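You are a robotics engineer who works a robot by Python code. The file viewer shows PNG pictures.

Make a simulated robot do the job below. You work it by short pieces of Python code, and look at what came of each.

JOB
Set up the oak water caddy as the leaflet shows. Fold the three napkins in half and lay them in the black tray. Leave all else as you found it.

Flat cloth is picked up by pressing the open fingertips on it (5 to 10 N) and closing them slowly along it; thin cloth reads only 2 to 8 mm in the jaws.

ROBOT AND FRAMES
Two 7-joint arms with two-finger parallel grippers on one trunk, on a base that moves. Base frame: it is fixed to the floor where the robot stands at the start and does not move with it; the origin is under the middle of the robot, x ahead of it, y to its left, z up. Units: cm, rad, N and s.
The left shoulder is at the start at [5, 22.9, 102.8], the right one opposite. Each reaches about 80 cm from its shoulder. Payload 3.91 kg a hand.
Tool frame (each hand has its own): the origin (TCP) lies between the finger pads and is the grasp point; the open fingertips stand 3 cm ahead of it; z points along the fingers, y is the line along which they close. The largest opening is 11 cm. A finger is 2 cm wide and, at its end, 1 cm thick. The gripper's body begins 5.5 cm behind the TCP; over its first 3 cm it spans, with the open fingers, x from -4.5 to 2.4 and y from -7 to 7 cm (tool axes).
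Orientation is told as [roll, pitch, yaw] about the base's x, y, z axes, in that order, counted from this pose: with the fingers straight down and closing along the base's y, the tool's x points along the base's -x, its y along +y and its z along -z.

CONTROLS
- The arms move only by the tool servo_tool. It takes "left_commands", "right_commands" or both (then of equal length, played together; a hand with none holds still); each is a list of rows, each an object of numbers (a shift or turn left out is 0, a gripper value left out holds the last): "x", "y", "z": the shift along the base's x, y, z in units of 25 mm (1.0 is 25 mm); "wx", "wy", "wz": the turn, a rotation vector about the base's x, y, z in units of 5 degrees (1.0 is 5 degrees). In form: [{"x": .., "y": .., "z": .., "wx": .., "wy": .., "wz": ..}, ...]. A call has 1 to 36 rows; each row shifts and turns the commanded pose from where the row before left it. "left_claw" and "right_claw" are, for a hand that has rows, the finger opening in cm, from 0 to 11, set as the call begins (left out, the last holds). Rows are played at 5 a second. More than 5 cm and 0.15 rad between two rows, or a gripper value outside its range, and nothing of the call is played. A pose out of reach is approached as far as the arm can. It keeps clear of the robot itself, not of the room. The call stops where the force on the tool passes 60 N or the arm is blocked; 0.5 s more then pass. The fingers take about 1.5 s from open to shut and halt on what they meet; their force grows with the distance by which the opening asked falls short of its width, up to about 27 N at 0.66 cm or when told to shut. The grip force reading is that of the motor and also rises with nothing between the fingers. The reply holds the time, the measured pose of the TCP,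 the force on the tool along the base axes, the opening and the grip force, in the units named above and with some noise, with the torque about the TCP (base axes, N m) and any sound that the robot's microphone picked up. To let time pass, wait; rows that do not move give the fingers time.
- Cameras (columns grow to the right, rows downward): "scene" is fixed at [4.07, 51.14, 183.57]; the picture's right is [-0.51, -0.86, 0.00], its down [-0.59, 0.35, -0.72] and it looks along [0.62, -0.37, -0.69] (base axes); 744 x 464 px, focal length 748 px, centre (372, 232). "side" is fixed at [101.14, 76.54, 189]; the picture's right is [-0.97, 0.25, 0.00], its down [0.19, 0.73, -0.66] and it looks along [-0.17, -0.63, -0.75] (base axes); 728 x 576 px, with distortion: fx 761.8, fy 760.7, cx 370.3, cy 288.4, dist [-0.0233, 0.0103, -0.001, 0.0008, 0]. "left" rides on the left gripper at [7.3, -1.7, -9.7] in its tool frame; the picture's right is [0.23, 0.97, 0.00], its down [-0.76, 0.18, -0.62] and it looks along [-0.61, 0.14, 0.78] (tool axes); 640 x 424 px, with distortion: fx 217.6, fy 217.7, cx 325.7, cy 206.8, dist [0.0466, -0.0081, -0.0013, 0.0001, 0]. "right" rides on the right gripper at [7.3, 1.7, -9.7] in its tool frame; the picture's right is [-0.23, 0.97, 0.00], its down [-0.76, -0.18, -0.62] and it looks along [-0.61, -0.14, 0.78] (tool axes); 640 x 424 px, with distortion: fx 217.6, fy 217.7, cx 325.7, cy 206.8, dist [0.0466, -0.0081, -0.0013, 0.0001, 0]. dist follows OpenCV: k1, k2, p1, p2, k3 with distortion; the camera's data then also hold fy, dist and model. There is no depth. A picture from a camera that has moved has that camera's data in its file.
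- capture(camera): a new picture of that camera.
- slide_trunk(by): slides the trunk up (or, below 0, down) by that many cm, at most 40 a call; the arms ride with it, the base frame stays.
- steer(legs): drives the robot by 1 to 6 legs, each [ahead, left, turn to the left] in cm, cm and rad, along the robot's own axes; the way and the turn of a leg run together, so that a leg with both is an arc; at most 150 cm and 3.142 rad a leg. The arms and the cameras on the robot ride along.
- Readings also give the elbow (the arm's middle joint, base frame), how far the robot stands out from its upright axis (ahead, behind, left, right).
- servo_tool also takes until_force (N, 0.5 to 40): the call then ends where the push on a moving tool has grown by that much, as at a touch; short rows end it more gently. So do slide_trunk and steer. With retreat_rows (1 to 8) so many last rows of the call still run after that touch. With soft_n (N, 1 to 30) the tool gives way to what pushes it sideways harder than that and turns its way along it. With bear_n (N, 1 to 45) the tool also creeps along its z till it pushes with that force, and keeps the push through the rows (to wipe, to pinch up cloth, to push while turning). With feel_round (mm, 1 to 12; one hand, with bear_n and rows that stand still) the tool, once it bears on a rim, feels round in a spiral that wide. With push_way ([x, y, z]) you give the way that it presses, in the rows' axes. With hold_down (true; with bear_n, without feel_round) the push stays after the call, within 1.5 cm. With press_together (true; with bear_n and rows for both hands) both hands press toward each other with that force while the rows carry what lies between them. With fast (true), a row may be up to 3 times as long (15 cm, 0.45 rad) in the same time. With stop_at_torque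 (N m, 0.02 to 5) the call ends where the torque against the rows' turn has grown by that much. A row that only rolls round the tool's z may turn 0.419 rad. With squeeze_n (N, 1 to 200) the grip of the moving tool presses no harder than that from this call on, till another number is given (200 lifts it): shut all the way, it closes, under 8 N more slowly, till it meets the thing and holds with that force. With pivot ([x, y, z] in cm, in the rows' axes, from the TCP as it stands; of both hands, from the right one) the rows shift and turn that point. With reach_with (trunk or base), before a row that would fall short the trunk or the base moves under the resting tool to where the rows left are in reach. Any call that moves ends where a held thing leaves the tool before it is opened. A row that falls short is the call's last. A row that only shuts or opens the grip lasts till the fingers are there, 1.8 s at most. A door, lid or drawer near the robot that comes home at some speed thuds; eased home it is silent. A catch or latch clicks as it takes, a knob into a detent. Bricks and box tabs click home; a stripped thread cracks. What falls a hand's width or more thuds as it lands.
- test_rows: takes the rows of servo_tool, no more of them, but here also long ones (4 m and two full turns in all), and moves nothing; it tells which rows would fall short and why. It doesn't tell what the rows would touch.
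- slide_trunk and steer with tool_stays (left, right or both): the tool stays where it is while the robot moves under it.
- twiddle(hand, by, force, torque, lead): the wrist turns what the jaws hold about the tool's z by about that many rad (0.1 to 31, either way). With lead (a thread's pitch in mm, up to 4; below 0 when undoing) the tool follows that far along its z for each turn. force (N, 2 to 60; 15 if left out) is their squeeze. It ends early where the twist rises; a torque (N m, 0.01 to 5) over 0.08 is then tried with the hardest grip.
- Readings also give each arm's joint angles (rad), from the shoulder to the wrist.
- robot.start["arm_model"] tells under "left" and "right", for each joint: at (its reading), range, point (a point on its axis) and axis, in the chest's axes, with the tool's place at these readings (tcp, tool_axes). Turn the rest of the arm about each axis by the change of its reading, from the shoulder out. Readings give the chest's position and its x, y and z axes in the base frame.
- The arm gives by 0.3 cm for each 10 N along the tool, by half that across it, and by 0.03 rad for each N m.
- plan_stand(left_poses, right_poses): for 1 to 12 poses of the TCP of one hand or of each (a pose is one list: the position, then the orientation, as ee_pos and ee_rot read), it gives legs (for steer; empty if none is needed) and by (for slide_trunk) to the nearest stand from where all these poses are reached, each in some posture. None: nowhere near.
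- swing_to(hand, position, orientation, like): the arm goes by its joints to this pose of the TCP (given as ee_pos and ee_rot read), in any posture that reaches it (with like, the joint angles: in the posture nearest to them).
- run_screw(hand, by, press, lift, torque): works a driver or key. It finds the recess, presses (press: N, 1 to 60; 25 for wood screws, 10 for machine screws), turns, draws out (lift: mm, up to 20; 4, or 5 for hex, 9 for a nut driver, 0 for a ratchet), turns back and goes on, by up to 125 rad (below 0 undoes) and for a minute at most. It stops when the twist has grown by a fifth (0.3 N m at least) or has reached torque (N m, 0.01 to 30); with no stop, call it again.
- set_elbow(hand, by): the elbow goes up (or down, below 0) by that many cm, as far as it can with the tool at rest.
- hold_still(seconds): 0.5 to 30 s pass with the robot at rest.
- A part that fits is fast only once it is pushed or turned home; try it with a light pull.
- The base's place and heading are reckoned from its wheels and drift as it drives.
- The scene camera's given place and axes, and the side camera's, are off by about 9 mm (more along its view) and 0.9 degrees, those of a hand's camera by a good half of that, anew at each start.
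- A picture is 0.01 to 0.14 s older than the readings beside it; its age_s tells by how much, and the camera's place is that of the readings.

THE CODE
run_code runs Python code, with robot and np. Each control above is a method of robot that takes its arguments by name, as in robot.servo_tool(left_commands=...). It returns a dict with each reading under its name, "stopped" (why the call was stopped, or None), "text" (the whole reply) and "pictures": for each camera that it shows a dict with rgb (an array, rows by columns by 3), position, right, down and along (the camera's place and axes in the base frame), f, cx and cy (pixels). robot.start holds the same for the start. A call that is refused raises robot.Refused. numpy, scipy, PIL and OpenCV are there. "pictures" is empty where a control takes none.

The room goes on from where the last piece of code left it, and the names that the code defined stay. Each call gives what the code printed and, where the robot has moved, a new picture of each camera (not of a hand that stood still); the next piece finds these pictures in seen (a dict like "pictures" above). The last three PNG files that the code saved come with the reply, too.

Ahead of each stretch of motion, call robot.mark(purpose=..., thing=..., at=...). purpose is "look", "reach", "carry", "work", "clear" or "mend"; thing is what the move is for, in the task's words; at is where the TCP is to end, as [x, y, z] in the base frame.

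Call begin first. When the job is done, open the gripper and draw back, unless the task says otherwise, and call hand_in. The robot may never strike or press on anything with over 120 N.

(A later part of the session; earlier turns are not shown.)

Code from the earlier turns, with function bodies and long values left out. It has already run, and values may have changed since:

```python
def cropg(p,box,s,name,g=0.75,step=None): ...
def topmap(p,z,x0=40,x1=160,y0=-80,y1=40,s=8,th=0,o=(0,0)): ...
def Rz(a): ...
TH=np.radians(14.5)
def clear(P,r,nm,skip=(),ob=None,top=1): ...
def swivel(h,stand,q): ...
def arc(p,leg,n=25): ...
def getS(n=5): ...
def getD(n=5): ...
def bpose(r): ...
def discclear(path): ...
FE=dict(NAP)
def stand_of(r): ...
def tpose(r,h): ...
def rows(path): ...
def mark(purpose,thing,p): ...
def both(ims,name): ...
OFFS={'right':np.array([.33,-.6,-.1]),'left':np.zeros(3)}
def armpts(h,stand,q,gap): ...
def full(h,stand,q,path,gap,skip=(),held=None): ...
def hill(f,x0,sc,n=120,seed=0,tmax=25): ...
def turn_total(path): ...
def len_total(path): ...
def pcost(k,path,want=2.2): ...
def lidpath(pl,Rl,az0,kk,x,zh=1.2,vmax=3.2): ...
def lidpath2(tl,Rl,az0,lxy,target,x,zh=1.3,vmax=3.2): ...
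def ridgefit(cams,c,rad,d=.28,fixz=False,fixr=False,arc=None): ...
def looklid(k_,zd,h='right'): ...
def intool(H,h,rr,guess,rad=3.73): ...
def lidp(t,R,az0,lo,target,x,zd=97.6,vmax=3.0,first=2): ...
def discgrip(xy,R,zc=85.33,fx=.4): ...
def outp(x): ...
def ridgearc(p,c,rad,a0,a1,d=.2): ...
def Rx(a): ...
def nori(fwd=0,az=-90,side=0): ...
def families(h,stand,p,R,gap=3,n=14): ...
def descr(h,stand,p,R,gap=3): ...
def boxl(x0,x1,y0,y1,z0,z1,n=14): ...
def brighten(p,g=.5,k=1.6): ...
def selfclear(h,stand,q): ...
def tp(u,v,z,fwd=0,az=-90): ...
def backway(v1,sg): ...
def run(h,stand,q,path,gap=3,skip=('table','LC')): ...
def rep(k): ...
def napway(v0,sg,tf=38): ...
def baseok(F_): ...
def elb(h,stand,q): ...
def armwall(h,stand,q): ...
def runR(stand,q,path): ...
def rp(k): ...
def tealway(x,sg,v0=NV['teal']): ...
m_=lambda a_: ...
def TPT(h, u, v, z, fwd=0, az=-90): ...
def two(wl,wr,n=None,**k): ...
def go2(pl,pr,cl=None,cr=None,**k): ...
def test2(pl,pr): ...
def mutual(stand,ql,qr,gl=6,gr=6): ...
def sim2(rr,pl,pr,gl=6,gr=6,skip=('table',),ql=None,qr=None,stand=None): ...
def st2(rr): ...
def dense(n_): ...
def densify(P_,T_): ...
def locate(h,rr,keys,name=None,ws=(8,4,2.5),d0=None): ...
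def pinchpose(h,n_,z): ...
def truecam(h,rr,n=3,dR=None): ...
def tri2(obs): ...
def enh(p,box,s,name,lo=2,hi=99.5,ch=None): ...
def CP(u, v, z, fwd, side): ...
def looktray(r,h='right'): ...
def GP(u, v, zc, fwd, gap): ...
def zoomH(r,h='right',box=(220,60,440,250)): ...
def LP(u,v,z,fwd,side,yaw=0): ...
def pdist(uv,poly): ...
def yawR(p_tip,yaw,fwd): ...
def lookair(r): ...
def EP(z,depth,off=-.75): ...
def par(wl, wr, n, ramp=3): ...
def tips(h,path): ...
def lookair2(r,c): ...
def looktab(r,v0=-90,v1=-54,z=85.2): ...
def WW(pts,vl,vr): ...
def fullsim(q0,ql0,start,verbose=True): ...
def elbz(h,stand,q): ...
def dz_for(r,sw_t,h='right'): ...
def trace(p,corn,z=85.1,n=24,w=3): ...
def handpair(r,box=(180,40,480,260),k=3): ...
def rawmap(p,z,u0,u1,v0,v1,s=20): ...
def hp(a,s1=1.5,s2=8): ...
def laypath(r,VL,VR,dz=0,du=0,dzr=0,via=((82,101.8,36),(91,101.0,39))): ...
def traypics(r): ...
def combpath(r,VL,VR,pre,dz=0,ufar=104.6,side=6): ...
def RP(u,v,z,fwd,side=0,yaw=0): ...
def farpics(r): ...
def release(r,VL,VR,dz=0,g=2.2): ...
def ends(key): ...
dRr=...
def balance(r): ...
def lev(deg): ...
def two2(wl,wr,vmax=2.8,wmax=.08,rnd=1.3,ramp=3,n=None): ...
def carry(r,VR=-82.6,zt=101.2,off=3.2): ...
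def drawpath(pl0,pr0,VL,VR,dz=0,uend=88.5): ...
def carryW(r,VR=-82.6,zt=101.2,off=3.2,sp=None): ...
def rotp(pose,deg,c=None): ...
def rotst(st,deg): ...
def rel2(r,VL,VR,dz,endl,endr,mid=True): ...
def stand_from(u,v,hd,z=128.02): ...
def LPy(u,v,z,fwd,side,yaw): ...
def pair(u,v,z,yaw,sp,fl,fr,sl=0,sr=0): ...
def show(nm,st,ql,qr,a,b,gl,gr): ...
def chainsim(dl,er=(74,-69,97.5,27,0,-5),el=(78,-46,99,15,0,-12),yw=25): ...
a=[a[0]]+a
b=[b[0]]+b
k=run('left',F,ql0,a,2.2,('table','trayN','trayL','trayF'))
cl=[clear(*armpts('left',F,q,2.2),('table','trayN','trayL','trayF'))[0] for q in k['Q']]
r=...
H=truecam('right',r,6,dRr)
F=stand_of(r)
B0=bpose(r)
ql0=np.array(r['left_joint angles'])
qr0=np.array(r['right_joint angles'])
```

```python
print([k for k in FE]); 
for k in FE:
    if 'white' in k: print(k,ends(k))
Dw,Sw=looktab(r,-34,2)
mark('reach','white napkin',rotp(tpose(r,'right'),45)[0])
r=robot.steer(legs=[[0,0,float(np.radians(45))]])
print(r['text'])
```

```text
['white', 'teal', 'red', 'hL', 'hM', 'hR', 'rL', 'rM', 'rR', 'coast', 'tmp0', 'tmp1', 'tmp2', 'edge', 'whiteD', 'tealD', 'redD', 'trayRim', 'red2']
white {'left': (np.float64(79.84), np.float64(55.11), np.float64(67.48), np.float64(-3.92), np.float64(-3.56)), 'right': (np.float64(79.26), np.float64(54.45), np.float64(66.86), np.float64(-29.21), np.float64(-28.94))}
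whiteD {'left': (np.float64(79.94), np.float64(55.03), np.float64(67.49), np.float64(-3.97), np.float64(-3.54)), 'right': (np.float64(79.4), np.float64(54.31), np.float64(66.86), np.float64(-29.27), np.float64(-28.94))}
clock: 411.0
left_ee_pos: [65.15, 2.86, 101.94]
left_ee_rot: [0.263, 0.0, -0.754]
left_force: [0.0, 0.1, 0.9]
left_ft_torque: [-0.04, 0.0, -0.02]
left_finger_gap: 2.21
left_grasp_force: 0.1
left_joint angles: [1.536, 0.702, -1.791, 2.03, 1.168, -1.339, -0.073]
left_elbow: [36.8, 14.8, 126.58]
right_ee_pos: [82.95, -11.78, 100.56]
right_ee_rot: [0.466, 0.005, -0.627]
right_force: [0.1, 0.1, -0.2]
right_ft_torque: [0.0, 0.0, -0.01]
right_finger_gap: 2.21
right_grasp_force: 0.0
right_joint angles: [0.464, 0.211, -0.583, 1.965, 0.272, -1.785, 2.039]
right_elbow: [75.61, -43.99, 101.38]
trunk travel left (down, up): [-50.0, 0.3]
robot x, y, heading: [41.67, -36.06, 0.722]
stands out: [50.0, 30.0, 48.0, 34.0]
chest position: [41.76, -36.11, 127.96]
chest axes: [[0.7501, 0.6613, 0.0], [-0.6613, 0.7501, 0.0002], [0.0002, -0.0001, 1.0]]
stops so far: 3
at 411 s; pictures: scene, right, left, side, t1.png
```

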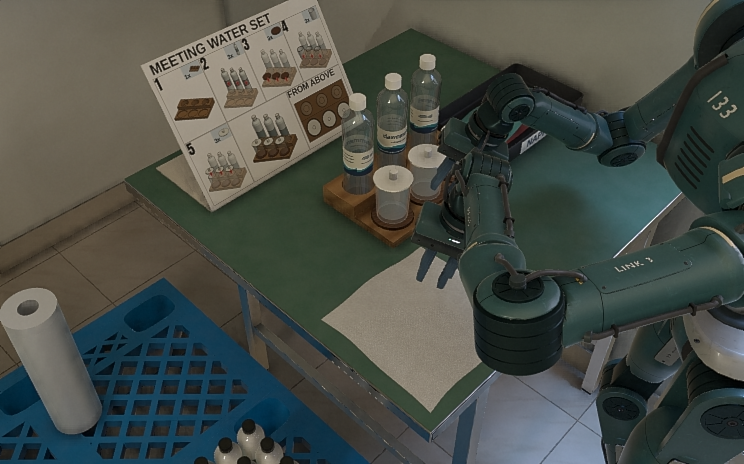

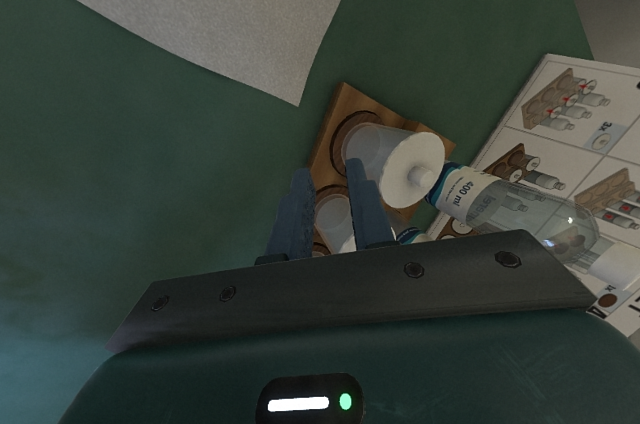

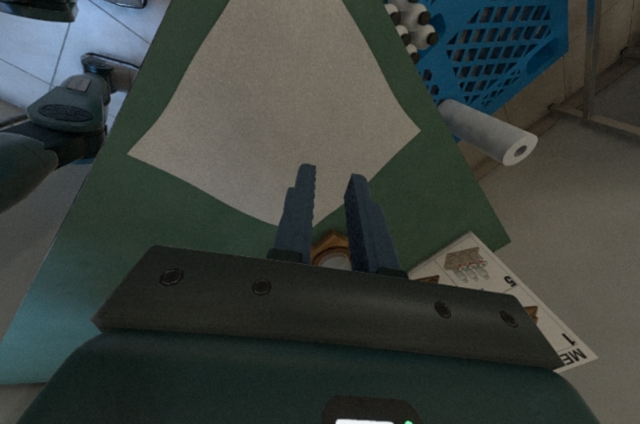

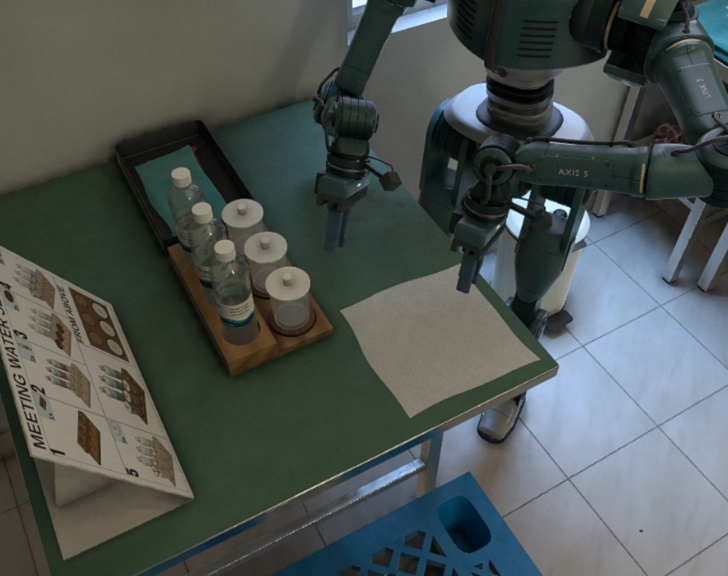

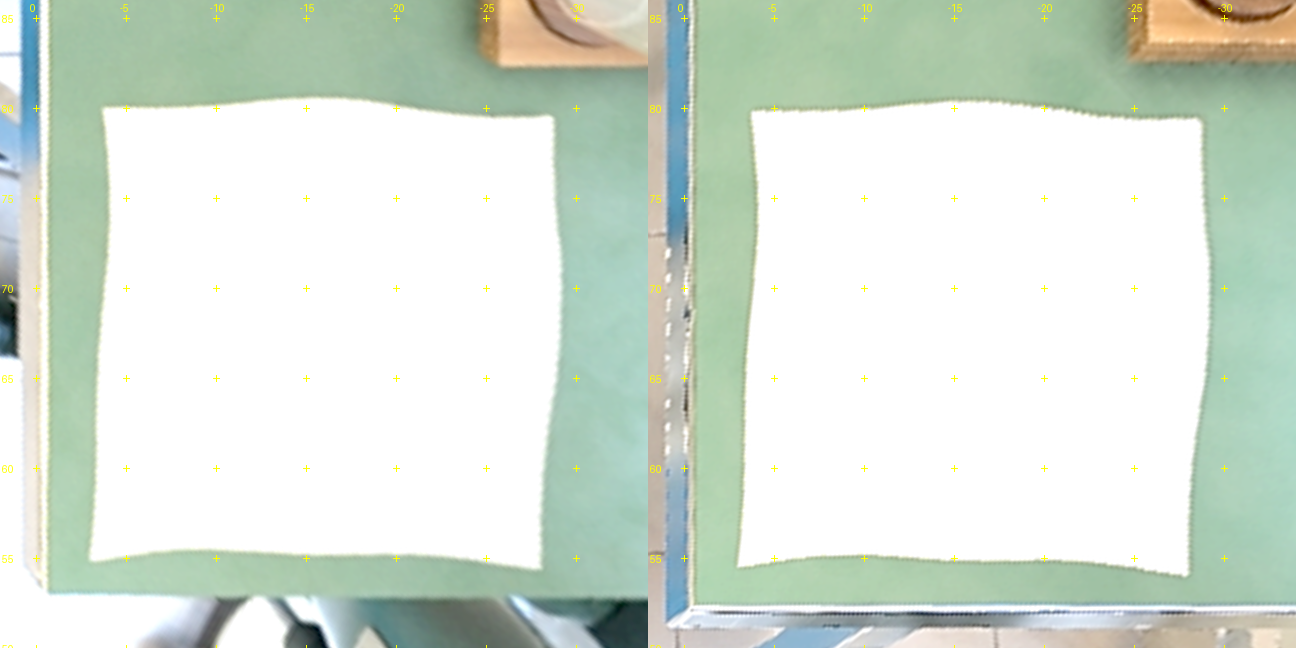

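```python
W=stand_of(r); print(W,bpose(r),OFFS)
o=locate('left',r,['whiteD'],'t1.png'); o2=locate('right',r,['whiteD'],'t2.png')
```

```text
(np.float64(31.388623515783895), np.float64(-45.41568026336695), np.float64(26.899909480795014), np.float64(127.96)) [ 31.31 -45.34   0.47] {'right': array([-0.8 , -0.75, -0.38]), 'left': array([ 0.35, -0.47, -0.02])}
left n 122 res 0.12 true-told tips [ 0.46 -0.18  0.09] rot deg [ 0.57  0.56 -0.2 ]
right n 49 res 0.18 true-told tips [-0.36 -0.98  0.09] rot deg [-0.09  0.   -0.73]
at 411 s; pictures: t1.png, t2.png
```

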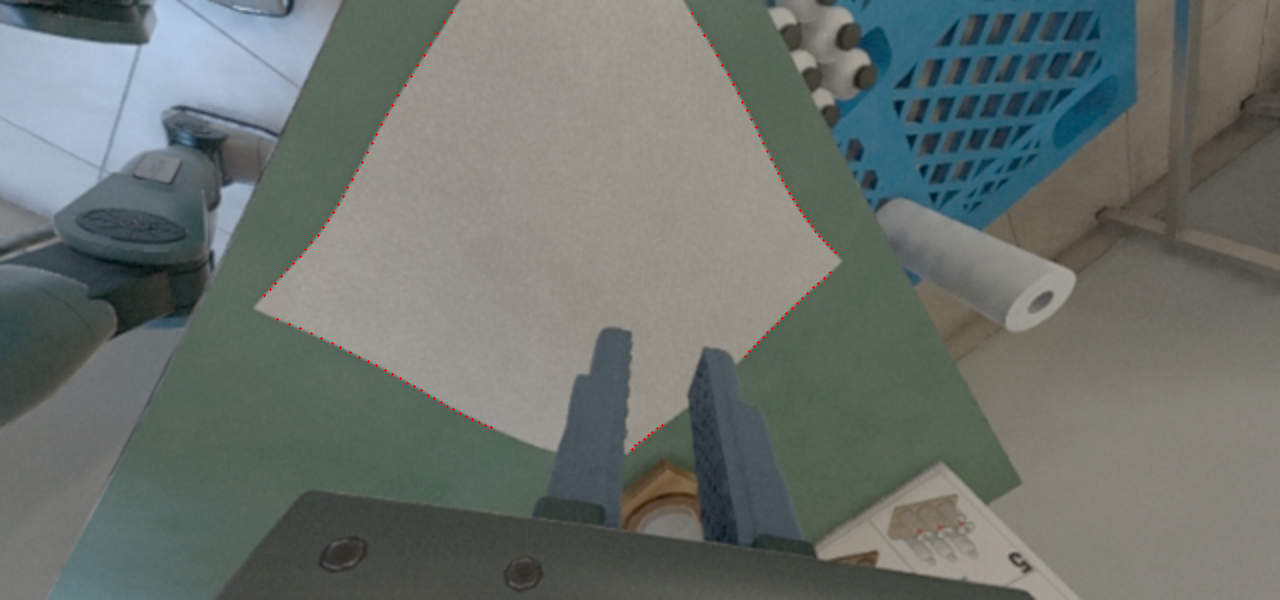

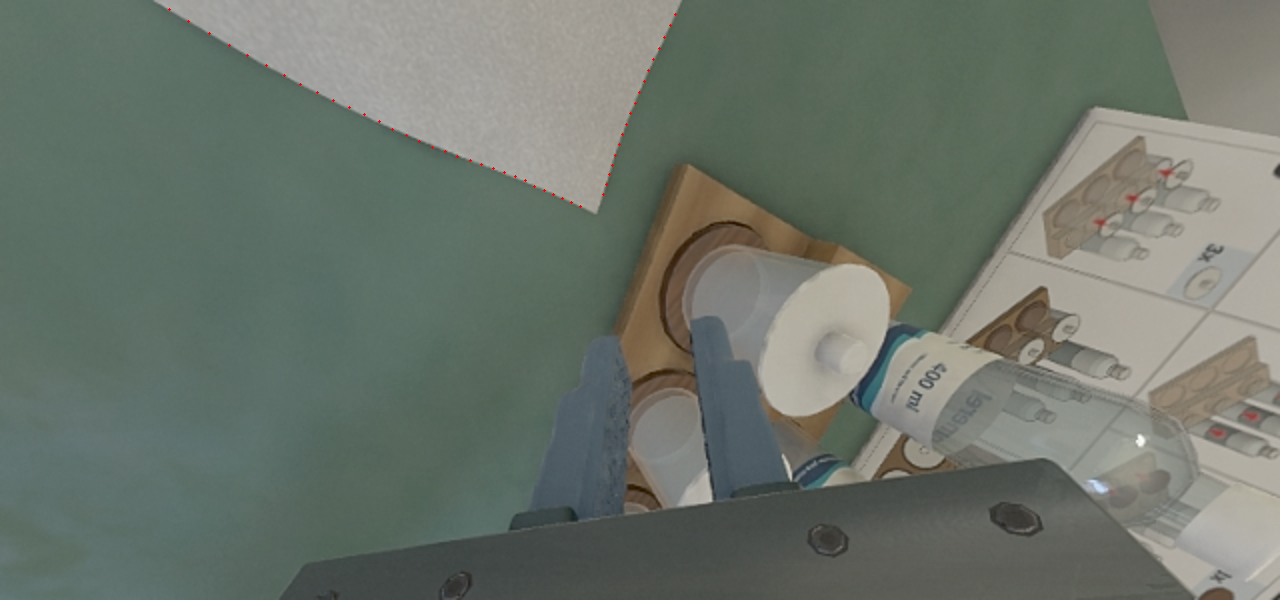

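```python
OFFS['left']=np.array([.46,-.2,-.02]); OFFS['right']=np.array([-.36,-.9,-.3])
UL,VLw,UR,VRw=67.48,-5.45,66.86,-27.5
ql0=np.array(r['left_joint angles']); qr0=np.array(r['right_joint angles'])
HLw=TPT('left',UL,VLw,89.2,0); HRw=TPT('right',UR,VRw,89.2,5)
a,b=two2([tpose(r,'left'),HLw],[tpose(r,'right'),HRw])
show('hover',W,ql0,qr0,a,b,4.4,4.4)
k=run('right',W,qr0,b,4.4,('table',)); print(k['Q'])
t=robot.test_rows(left_commands=rows(a),right_commands=rows(b)); print(t['text'][:400])
```

```text
hover 13 rows
 L mg 0.48 sp 0.11 cl (21.8, 'cadL', 'finger', 8) self 10.2 wall 61.6 tab 22.9 sw [-83, -82, -81, -79, -78] 
 R mg 0.03 sp 0.13 cl (4.8, 'lidL', 'finger', 0) self 2.5 wall 20.0 tab 8.8 sw [155, 157, 163, 170, 167]
   mutual (6.5, 'body', 'cam') ew 20.0 [ 1.4   0.63 -1.85  1.46  1.47 -1.18 -1.17] [ 0.42 -0.1  -0.73  1.63  0.14 -1.98  2.81] sw 167
[[ 0.46  0.21 -0.58  1.96  0.27 -1.79  2.04]
 [ 0.46  0.2  -0.59  1.96  0.26 -1.79  2.05]
 [ 0.46  0.18 -0.6   1.95  0.24 -1.81  2.09]
 [ 0.45  0.15 -0.61  1.93  0.21 -1.84  2.14]
 [ 0.44  0.11 -0.62  1.91  0.17 -1.87  2.21]
 [ 0.43  0.07 -0.63  1.88  0.14 -1.9   2.28]
 [ 0.42  0.02 -0.64  1.84  0.11 -1.92  2.34]
 [ 0.41 -0.02 -0.65  1.81  0.08 -1.94  2.4 ]
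 [ 0.4  -0.05 -0.65  1.77  0.05 -1.96  2.47]
 [ 0.39 -0.09 -0.65  1.73  0.03 -1.97  2.53]
 [ 0.38 -0.12 -0.66  1.69  0.03 -1.98  2.61]
 [ 0.42 -0.09 -0.71  1.66  0.12 -1.98  2.74]
 [ 0.42 -0.1  -0.73  1.64  0.13 -1.98  2.79]
 [ 0.42 -0.1  -0.73  1.63  0.14 -1.98  2.81]]
every row is in reach
at 411 s; pictures: scene, side
```

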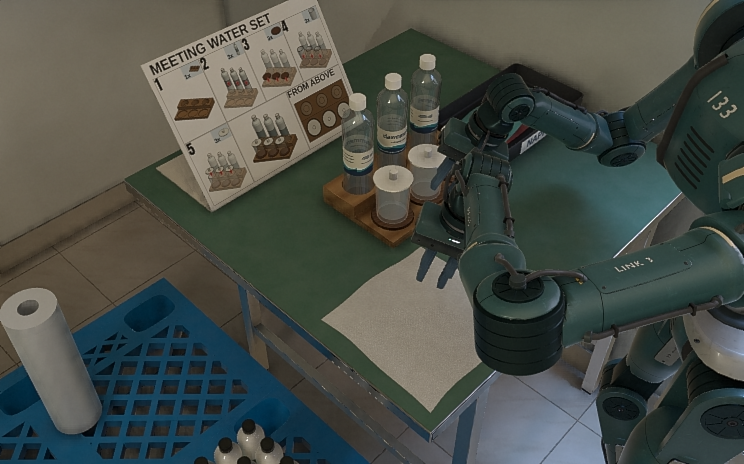

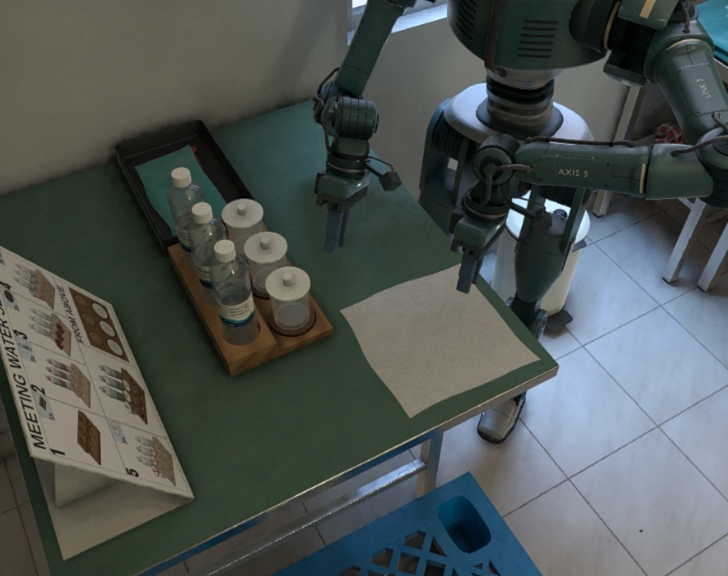

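```python
HRw=TPT('right',UR,VRw,89.0,9); HLw=TPT('left',UL,VLw,89.0,0)
a,b=two2([tpose(r,'left'),HLw],[tpose(r,'right'),HRw])
qq=show('hover',W,ql0,qr0,a,b,4.4,4.4)
mark('reach','white napkin',a[-1][0])
r=go2(a,b,4.4,4.4)
print(r['stopped'],r['left_force'],r['right_force'],r['left_finger_gap'],r['right_finger_gap'],tips('left',[tpose(r,'left')]),tips('right',[tpose(r,'right')]),swivel('right',stand_of(r),np.array(r['right_joint angles'])),r['right_joint angles'],stand_of(r))
o=locate('left',r,['whiteD'],'t1.png'); o2=locate('right',r,['whiteD'],'t2.png')
```

```text
hover 13 rows
 L mg 0.48 sp 0.11 cl (21.8, 'cadL', 'finger', 7) self 10.2 wall 61.6 tab 22.7 sw [-83, -82, -81, -79, -78] 
 R mg 0.05 sp 0.07 cl (4.8, 'lidL', 'finger', 0) self 1.8 wall 20.0 tab 8.5 sw [155, 157, 163, 169, 175]
   mutual (6.5, 'body', 'cam') ew 20.0 [ 1.4   0.63 -1.86  1.46  1.46 -1.17 -1.17] [ 0.33 -0.18 -0.67  1.65 -0.08 -1.96  2.7 ] sw 175
None [-0.1, -0.1, 1.1] [-0.2, -0.3, 0.0] 4.42 4.42 [[67.45 -5.36 88.96]] [[ 66.85 -27.48  88.96]] 168.83550864951061 [0.387, -0.113, -0.744, 1.649, 0.033, -1.957, 2.793] (np.float64(31.379275763138516), np.float64(-45.371946757670734), np.float64(26.928467208482783), np.float64(127.99))
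left n 93 res 0.10 true-told tips [ 0.02 -0.26 -0.04] rot deg [ 0.19 -0.2  -0.1 ]
right n 73 res 0.20 true-told tips [-0.06 -0.85 -0.38] rot deg [-0.36  0.41 -0.59]
at 414 s; pictures: scene, right, left, side, t1.png, t2.png
```

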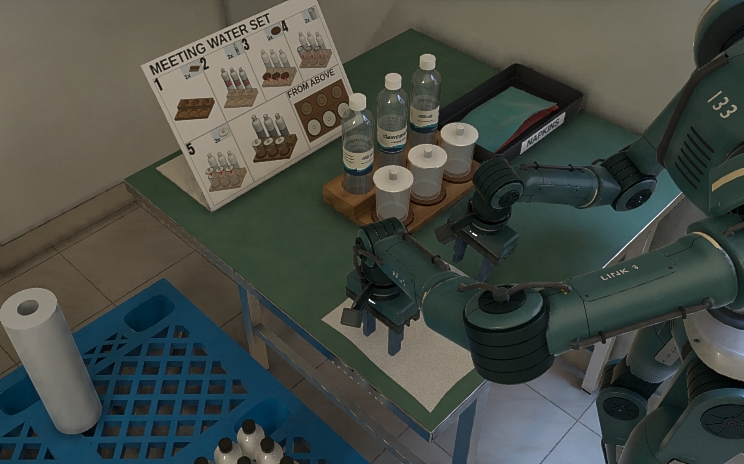

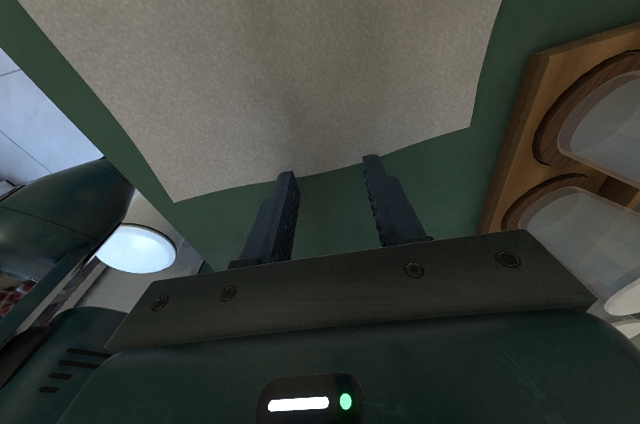

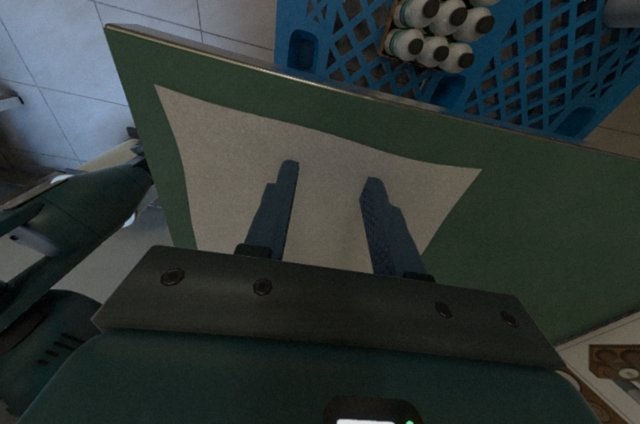

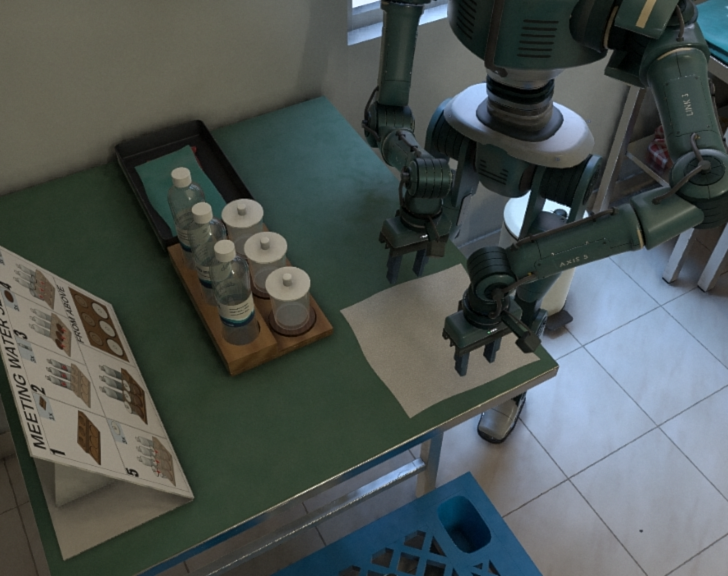

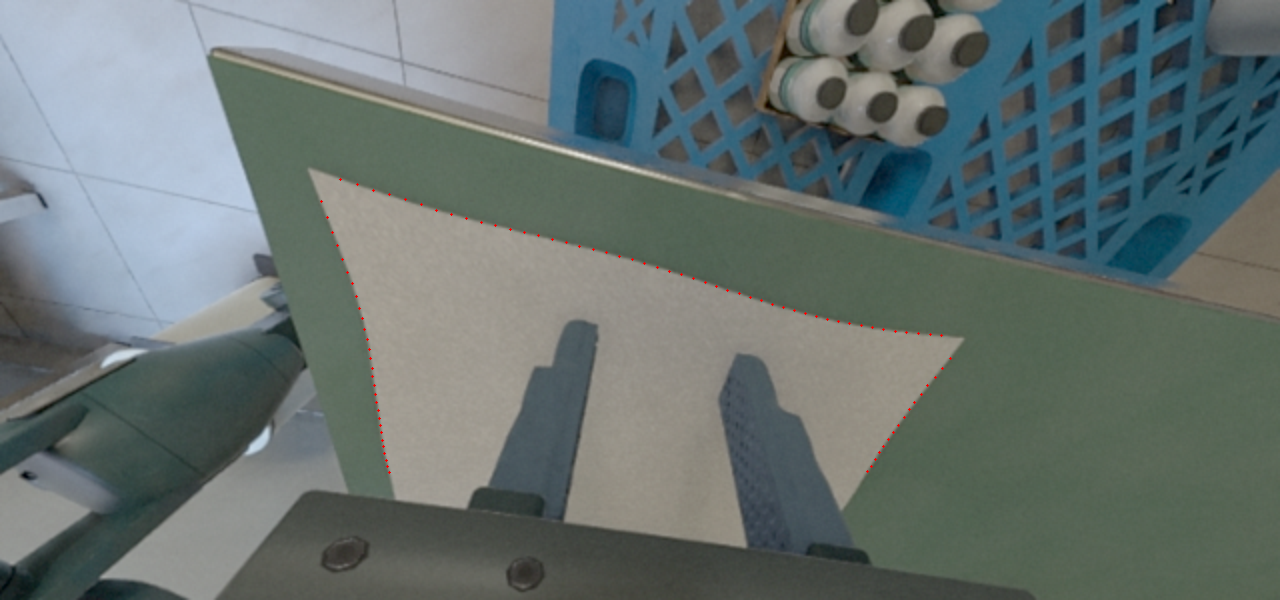

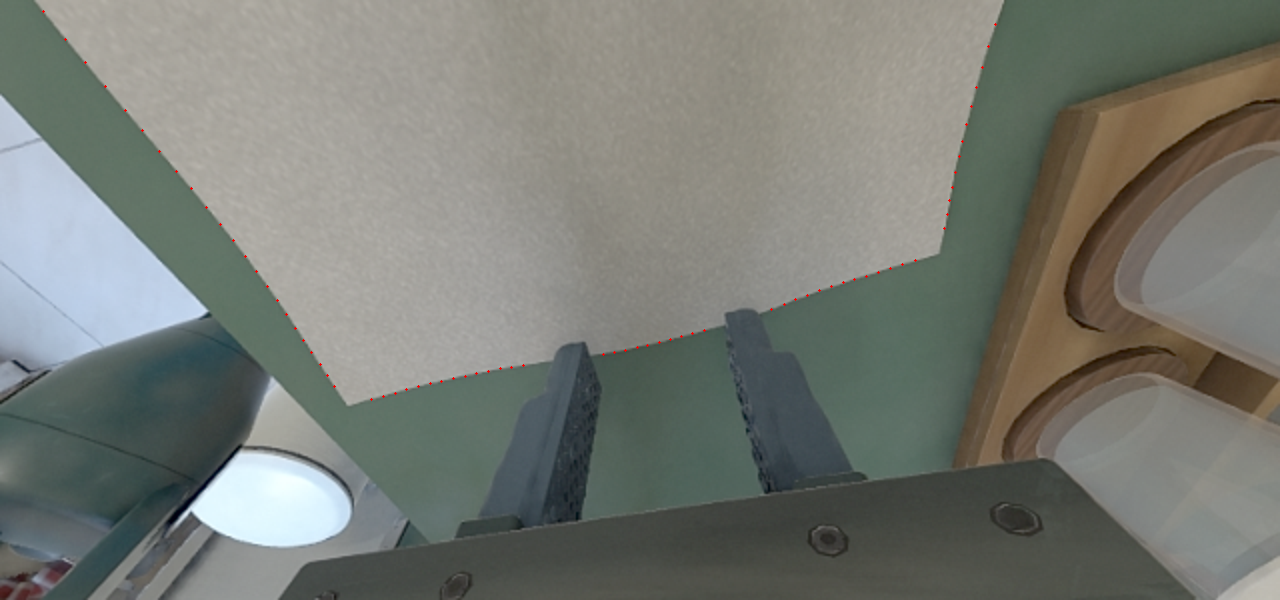

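```python
OFFS['left']=np.array([.03,-.26,-.04]); OFFS['right']=np.array([-.08,-.85,-.38])
W=stand_of(r); ql0=np.array(r['left_joint angles']); qr0=np.array(r['right_joint angles'])
PLw=TPT('left',UL,VLw,85.25,0); PRw=TPT('right',UR,VRw,85.35,.7)
a,b=two2([tpose(r,'left'),PLw],[tpose(r,'right'),PRw],vmax=1.4,wmax=.05,ramp=2)
qq=show('down',W,ql0,qr0,a,b,4.4,4.4); k=run('right',W,qr0,b,4.4,('table',)); print(k['Q'])
t=robot.test_rows(left_commands=rows(a),right_commands=rows(b)); print(t['text'][:400])
if 'every row' in t['text']:
    mark('reach','white napkin',a[-1][0])
    r=go2(a,b)
    print(r['stopped'],r['left_force'],r['right_force'],tips('left',[tpose(r,'left')]),tips('right',[tpose(r,'right')]),swivel('right',stand_of(r),np.array(r['right_joint angles'])),r['right_joint angles'],r['right_ee_rot'],r['left_ee_rot'])
    o=locate('left',r,['whiteD'],'t1.png'); o2=locate('right',r,['whiteD'],'t2.png')
```

```text
down 5 rows
 L mg 0.72 sp 0.03 cl (20.4, 'cadL', 'body', 5) self 9.8 wall 61.5 tab 19.1 sw [-79, -78] 
 R mg 0.05 sp 0.04 cl (10.5, 'lidL', 'body', 5) self 2.5 wall 20.1 tab 8.7 sw [168, 170]
   mutual (6.9, 'body', 'cam') ew 20.1 [ 1.31  0.58 -1.85  1.36  1.43 -1.12 -1.2 ] [ 0.37 -0.12 -0.66  1.53  0.13 -1.89  2.74] sw 171
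[[ 0.39 -0.11 -0.74  1.65  0.03 -1.96  2.79]
 [ 0.39 -0.11 -0.74  1.64  0.04 -1.95  2.79]
 [ 0.38 -0.12 -0.72  1.61  0.07 -1.94  2.78]
 [ 0.38 -0.12 -0.69  1.57  0.1  -1.91  2.76]
 [ 0.37 -0.12 -0.67  1.54  0.13 -1.9   2.75]
 [ 0.37 -0.12 -0.66  1.53  0.13 -1.89  2.74]]
every row is in reach
None [-0.1, 0.3, 1.1] [-0.3, 0.0, 0.0] [[67.48 -5.53 85.32]] [[ 66.84 -27.44  85.44]] 169.4772600167732 [0.386, -0.103, -0.686, 1.538, 0.162, -1.883, 2.768] [0.016, 0.007, -1.318] [0.002, 0.002, -1.32]
left n 83 res 0.11 true-told tips [ 0.02 -0.27 -0.01] rot deg [ 0.26 -0.12 -0.07]
right n 64 res 0.19 true-told tips [-0.02 -0.88 -0.35] rot deg [-0.2   0.92 -0.75]
at 416 s; pictures: scene, right, left, side, t1.png, t2.png
```

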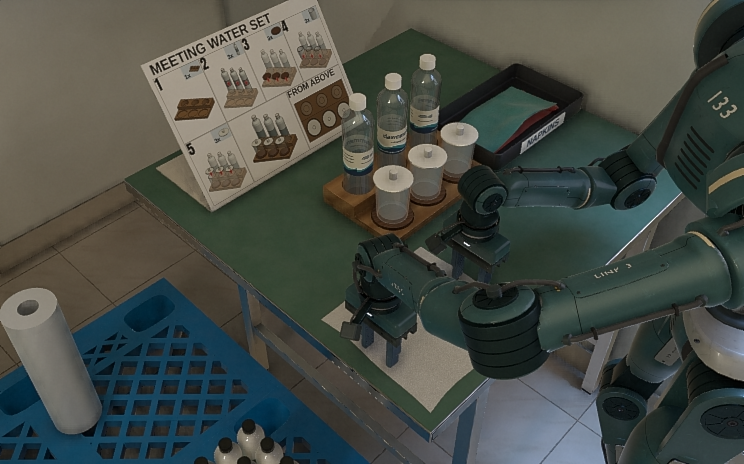

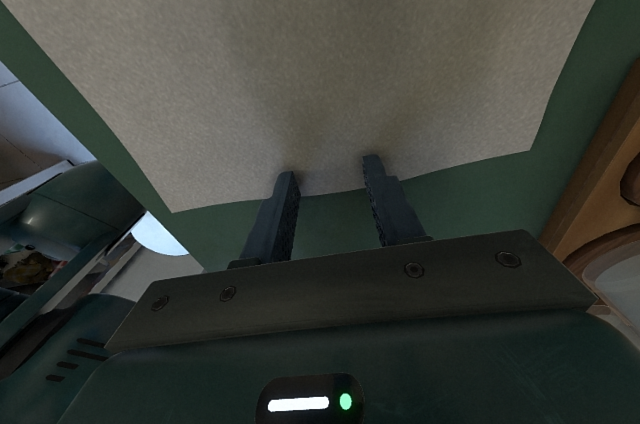

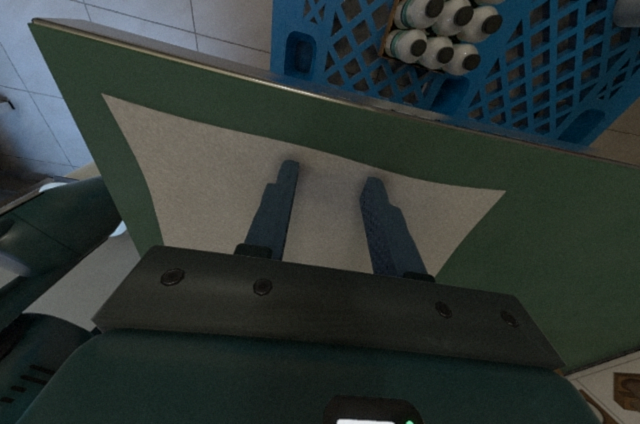

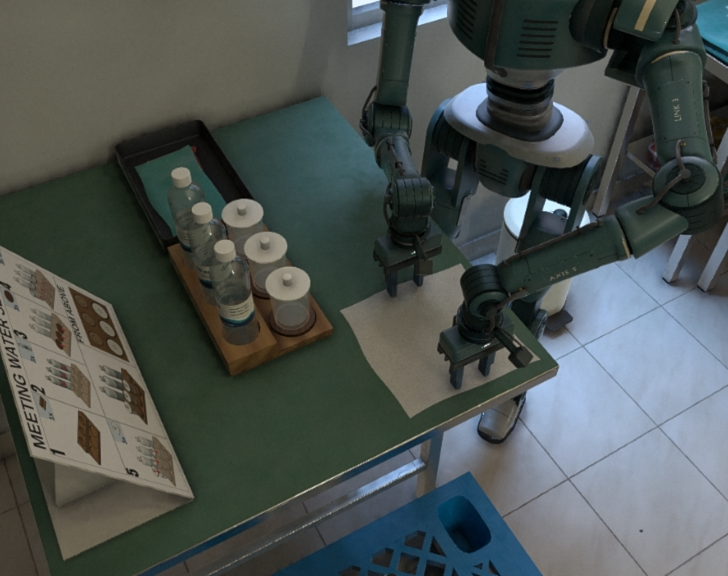

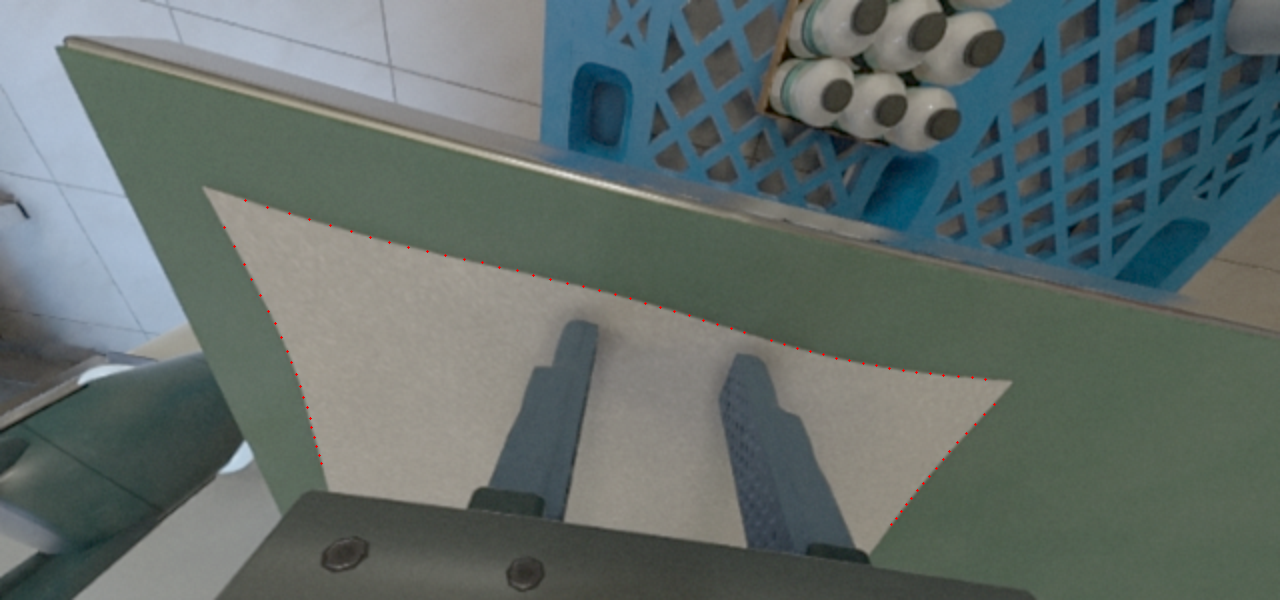

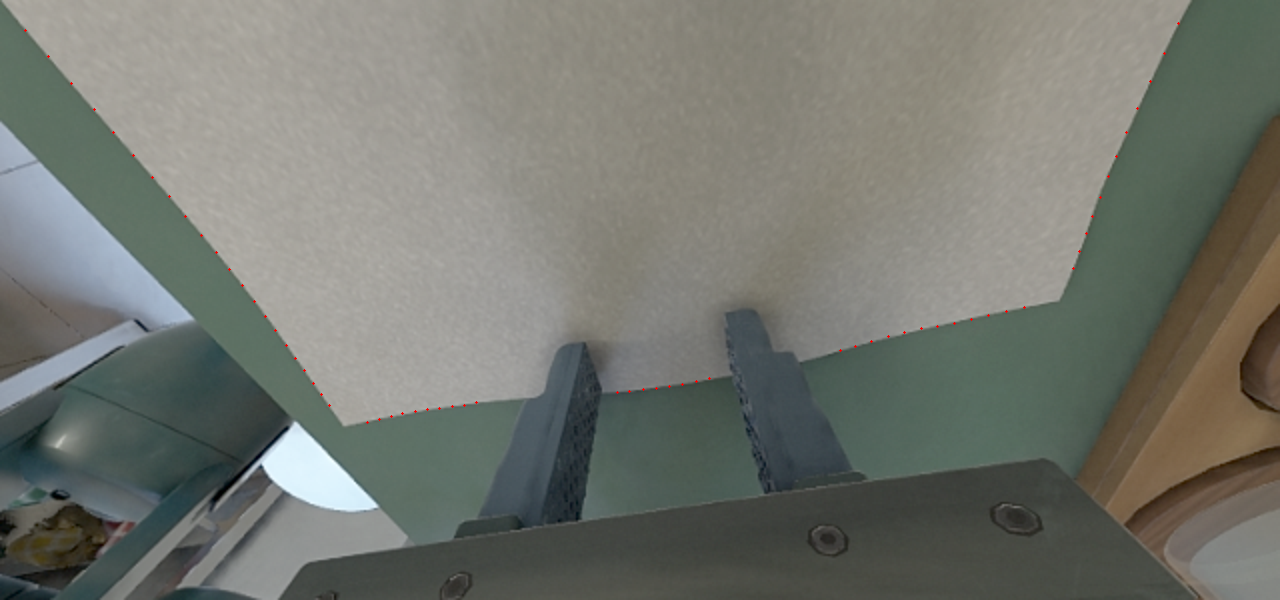

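```python
F0={k:np.array(r[k]) for k in ('left_force','right_force','left_ft_torque','right_ft_torque')}; print(F0)
mark('work','white napkin',tpose(r,'left')[0])
r=robot.servo_tool(left_commands=[{}]*4,right_commands=[{}]*4,bear_n=8)
print(r['text'])
try: balance(r)
except Exception as e: print(e)
```

```text
{'left_force': array([-0.1,  0.3,  1.1]), 'right_force': array([-0.3,  0. ,  0. ]), 'left_ft_torque': array([-0.04, -0.02,  0.  ]), 'right_ft_torque': array([-0.01, -0.04, -0.01])}
clock: 416.7
left_ee_pos: [66.61, 11.76, 87.92]
left_ee_rot: [0.005, 0.003, -1.319]
left_force: [-2.7, -0.2, 10.7]
left_mean force: [-0.73, 0.35, 4.32]
left_ft_torque: [-0.04, -0.03, -0.01]
left_finger_gap: 4.42
left_grasp_force: 0.1
left_joint angles: [1.318, 0.569, -1.873, 1.349, 1.438, -1.1, -1.197]
left_elbow: [39.92, 13.01, 120.6]
right_ee_pos: [71.39, -9.01, 88.38]
right_ee_rot: [0.014, 0.009, -1.316]
right_force: [0.9, -0.9, 8.0]
right_mean force: [0.35, -0.9, 5.62]
right_ft_torque: [-0.03, 0.1, 0.01]
right_finger_gap: 4.42
right_grasp_force: 0.1
right_joint angles: [0.382, -0.103, -0.684, 1.522, 0.161, -1.868, 2.763]
right_elbow: [67.4, -38.09, 100.11]
left joints allow a turn about the tool's z of: [1.745, -4.189]
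right joints allow a turn about the tool's z of: [0.0, -6.283]
trunk travel left (down, up): [-50.0, 0.3]
robot x, y, heading: [41.66, -36.06, 0.722]
stands out: [56.0, 30.0, 45.0, 30.0]
chest position: [41.67, -36.21, 128.01]
chest axes: [[0.7498, 0.6617, 0.0013], [-0.6617, 0.7498, 0.0003], [-0.0008, -0.0011, 1.0]]
stops so far: 3
'left'
at 417 s; pictures: scene, right, left, side
```

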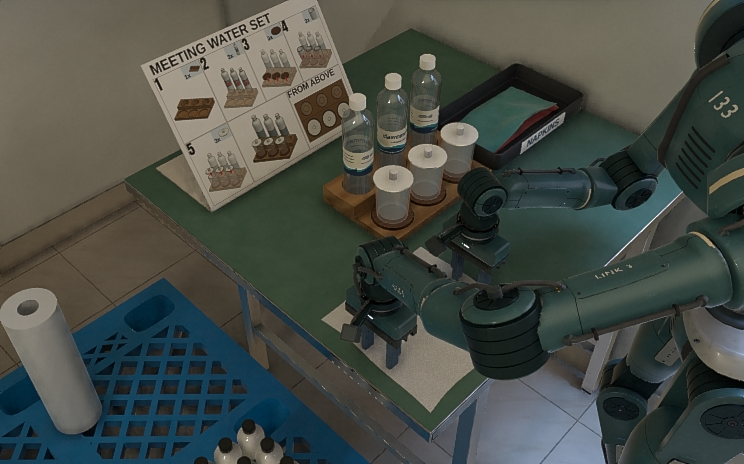

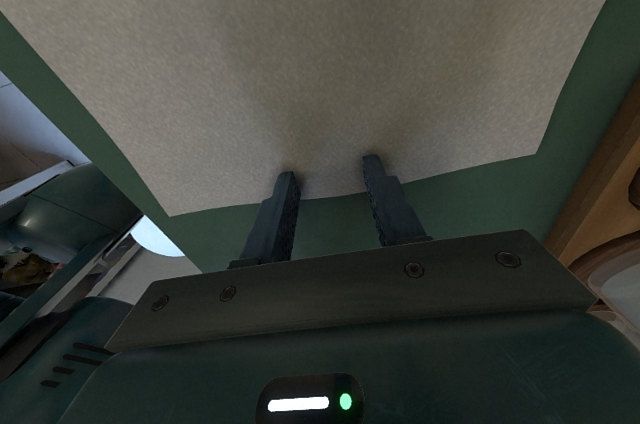

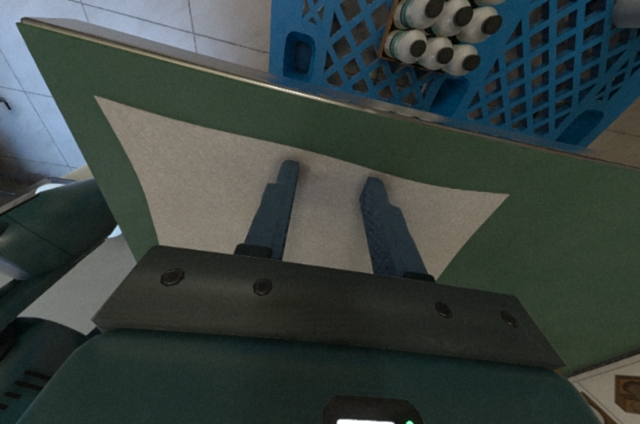

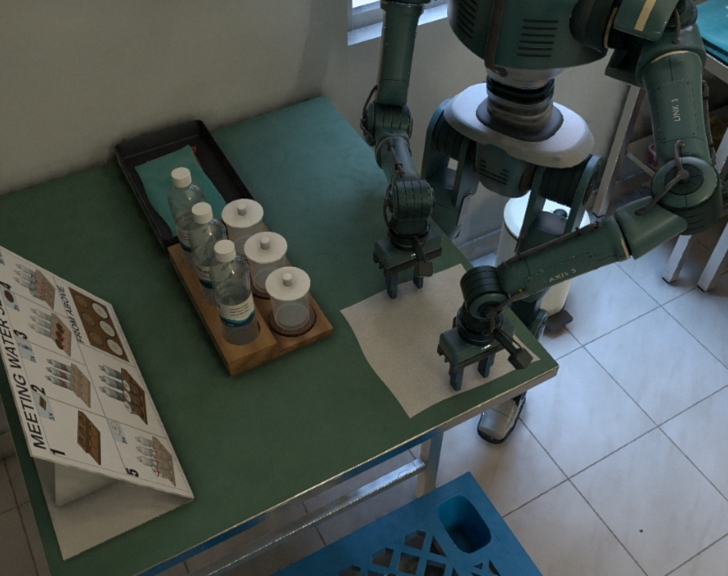

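```python
F0={h:(Rz(-TH)@F0[h+'_force'],Rz(-TH)@F0[h+'_ft_torque']) for h in('left','right')}
balance(r)
def rv_v(deg): return {'wx':float(-np.sin(TH)*deg/5),'wy':float(np.cos(TH)*deg/5)}
r=robot.servo_tool(left_commands=[rv_v(-.15),{},{}],right_commands=[rv_v(.6),{},{}],bear_n=8)
print(r['stopped'],r['left_ee_rot'],r['right_ee_rot']); balance(r)
```

```text
left [67.48 -5.54 84.88] F [-2.6  0.2  9.6] load centre u 0.9 v -0.1 cm
right [ 66.82 -27.42  85.  ] F [ 0.9 -1.2  8. ] load centre u -2.1 v 0.6 cm
None [0.004, 0.002, -1.319] [0.009, 0.005, -1.316]
left [67.47 -5.55 84.89] F [-1.8  0.3  6.8] load centre u 1.0 v -0.0 cm
right [ 66.83 -27.43  85.  ] F [ 1.3 -0.2  7.8] load centre u 0.2 v 0.3 cm
at 418 s; pictures: scene, side
```

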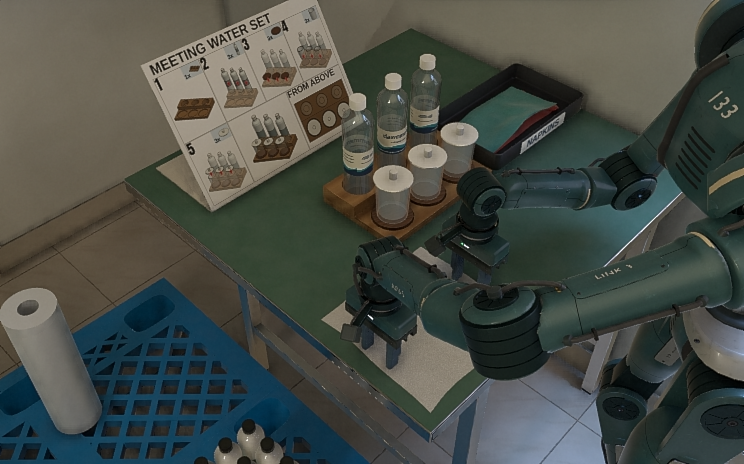

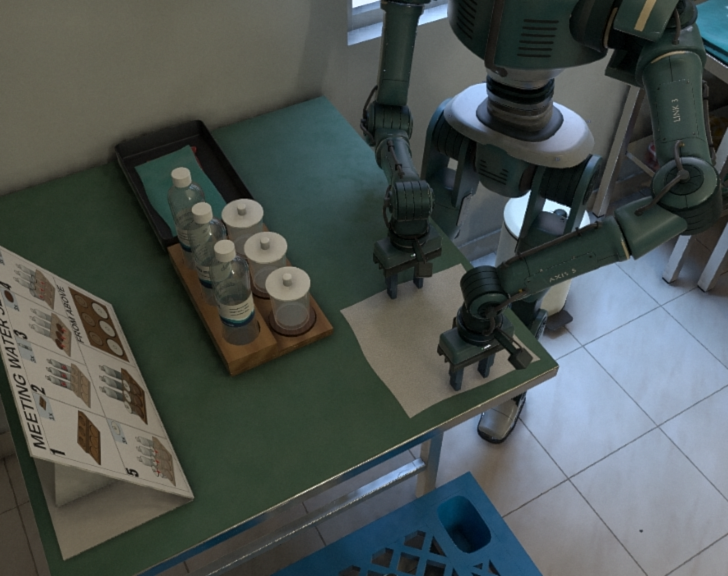

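```python
r=robot.servo_tool(left_commands=[{}]*10,right_commands=[{}]*10,left_claw=0,right_claw=0,bear_n=8,squeeze_n=18)
print(r['stopped'],r['left_finger_gap'],r['right_finger_gap'],r['left_grasp_force'],r['right_grasp_force']); balance(r)
handpair(r); looktab(r,-34,2)
```

```text
None 0.2 0.2 16.5 16.6
left [67.53 -5.56 84.89] F [-0.3 -0.8  7.5] load centre u -0.3 v 0.2 cm
right [ 66.84 -27.41  85.  ] F [1.  0.  7.9] load centre u 0.6 v 0.3 cm
at 422 s; pictures: scene, right, left, side, t2.png, t1.png
```

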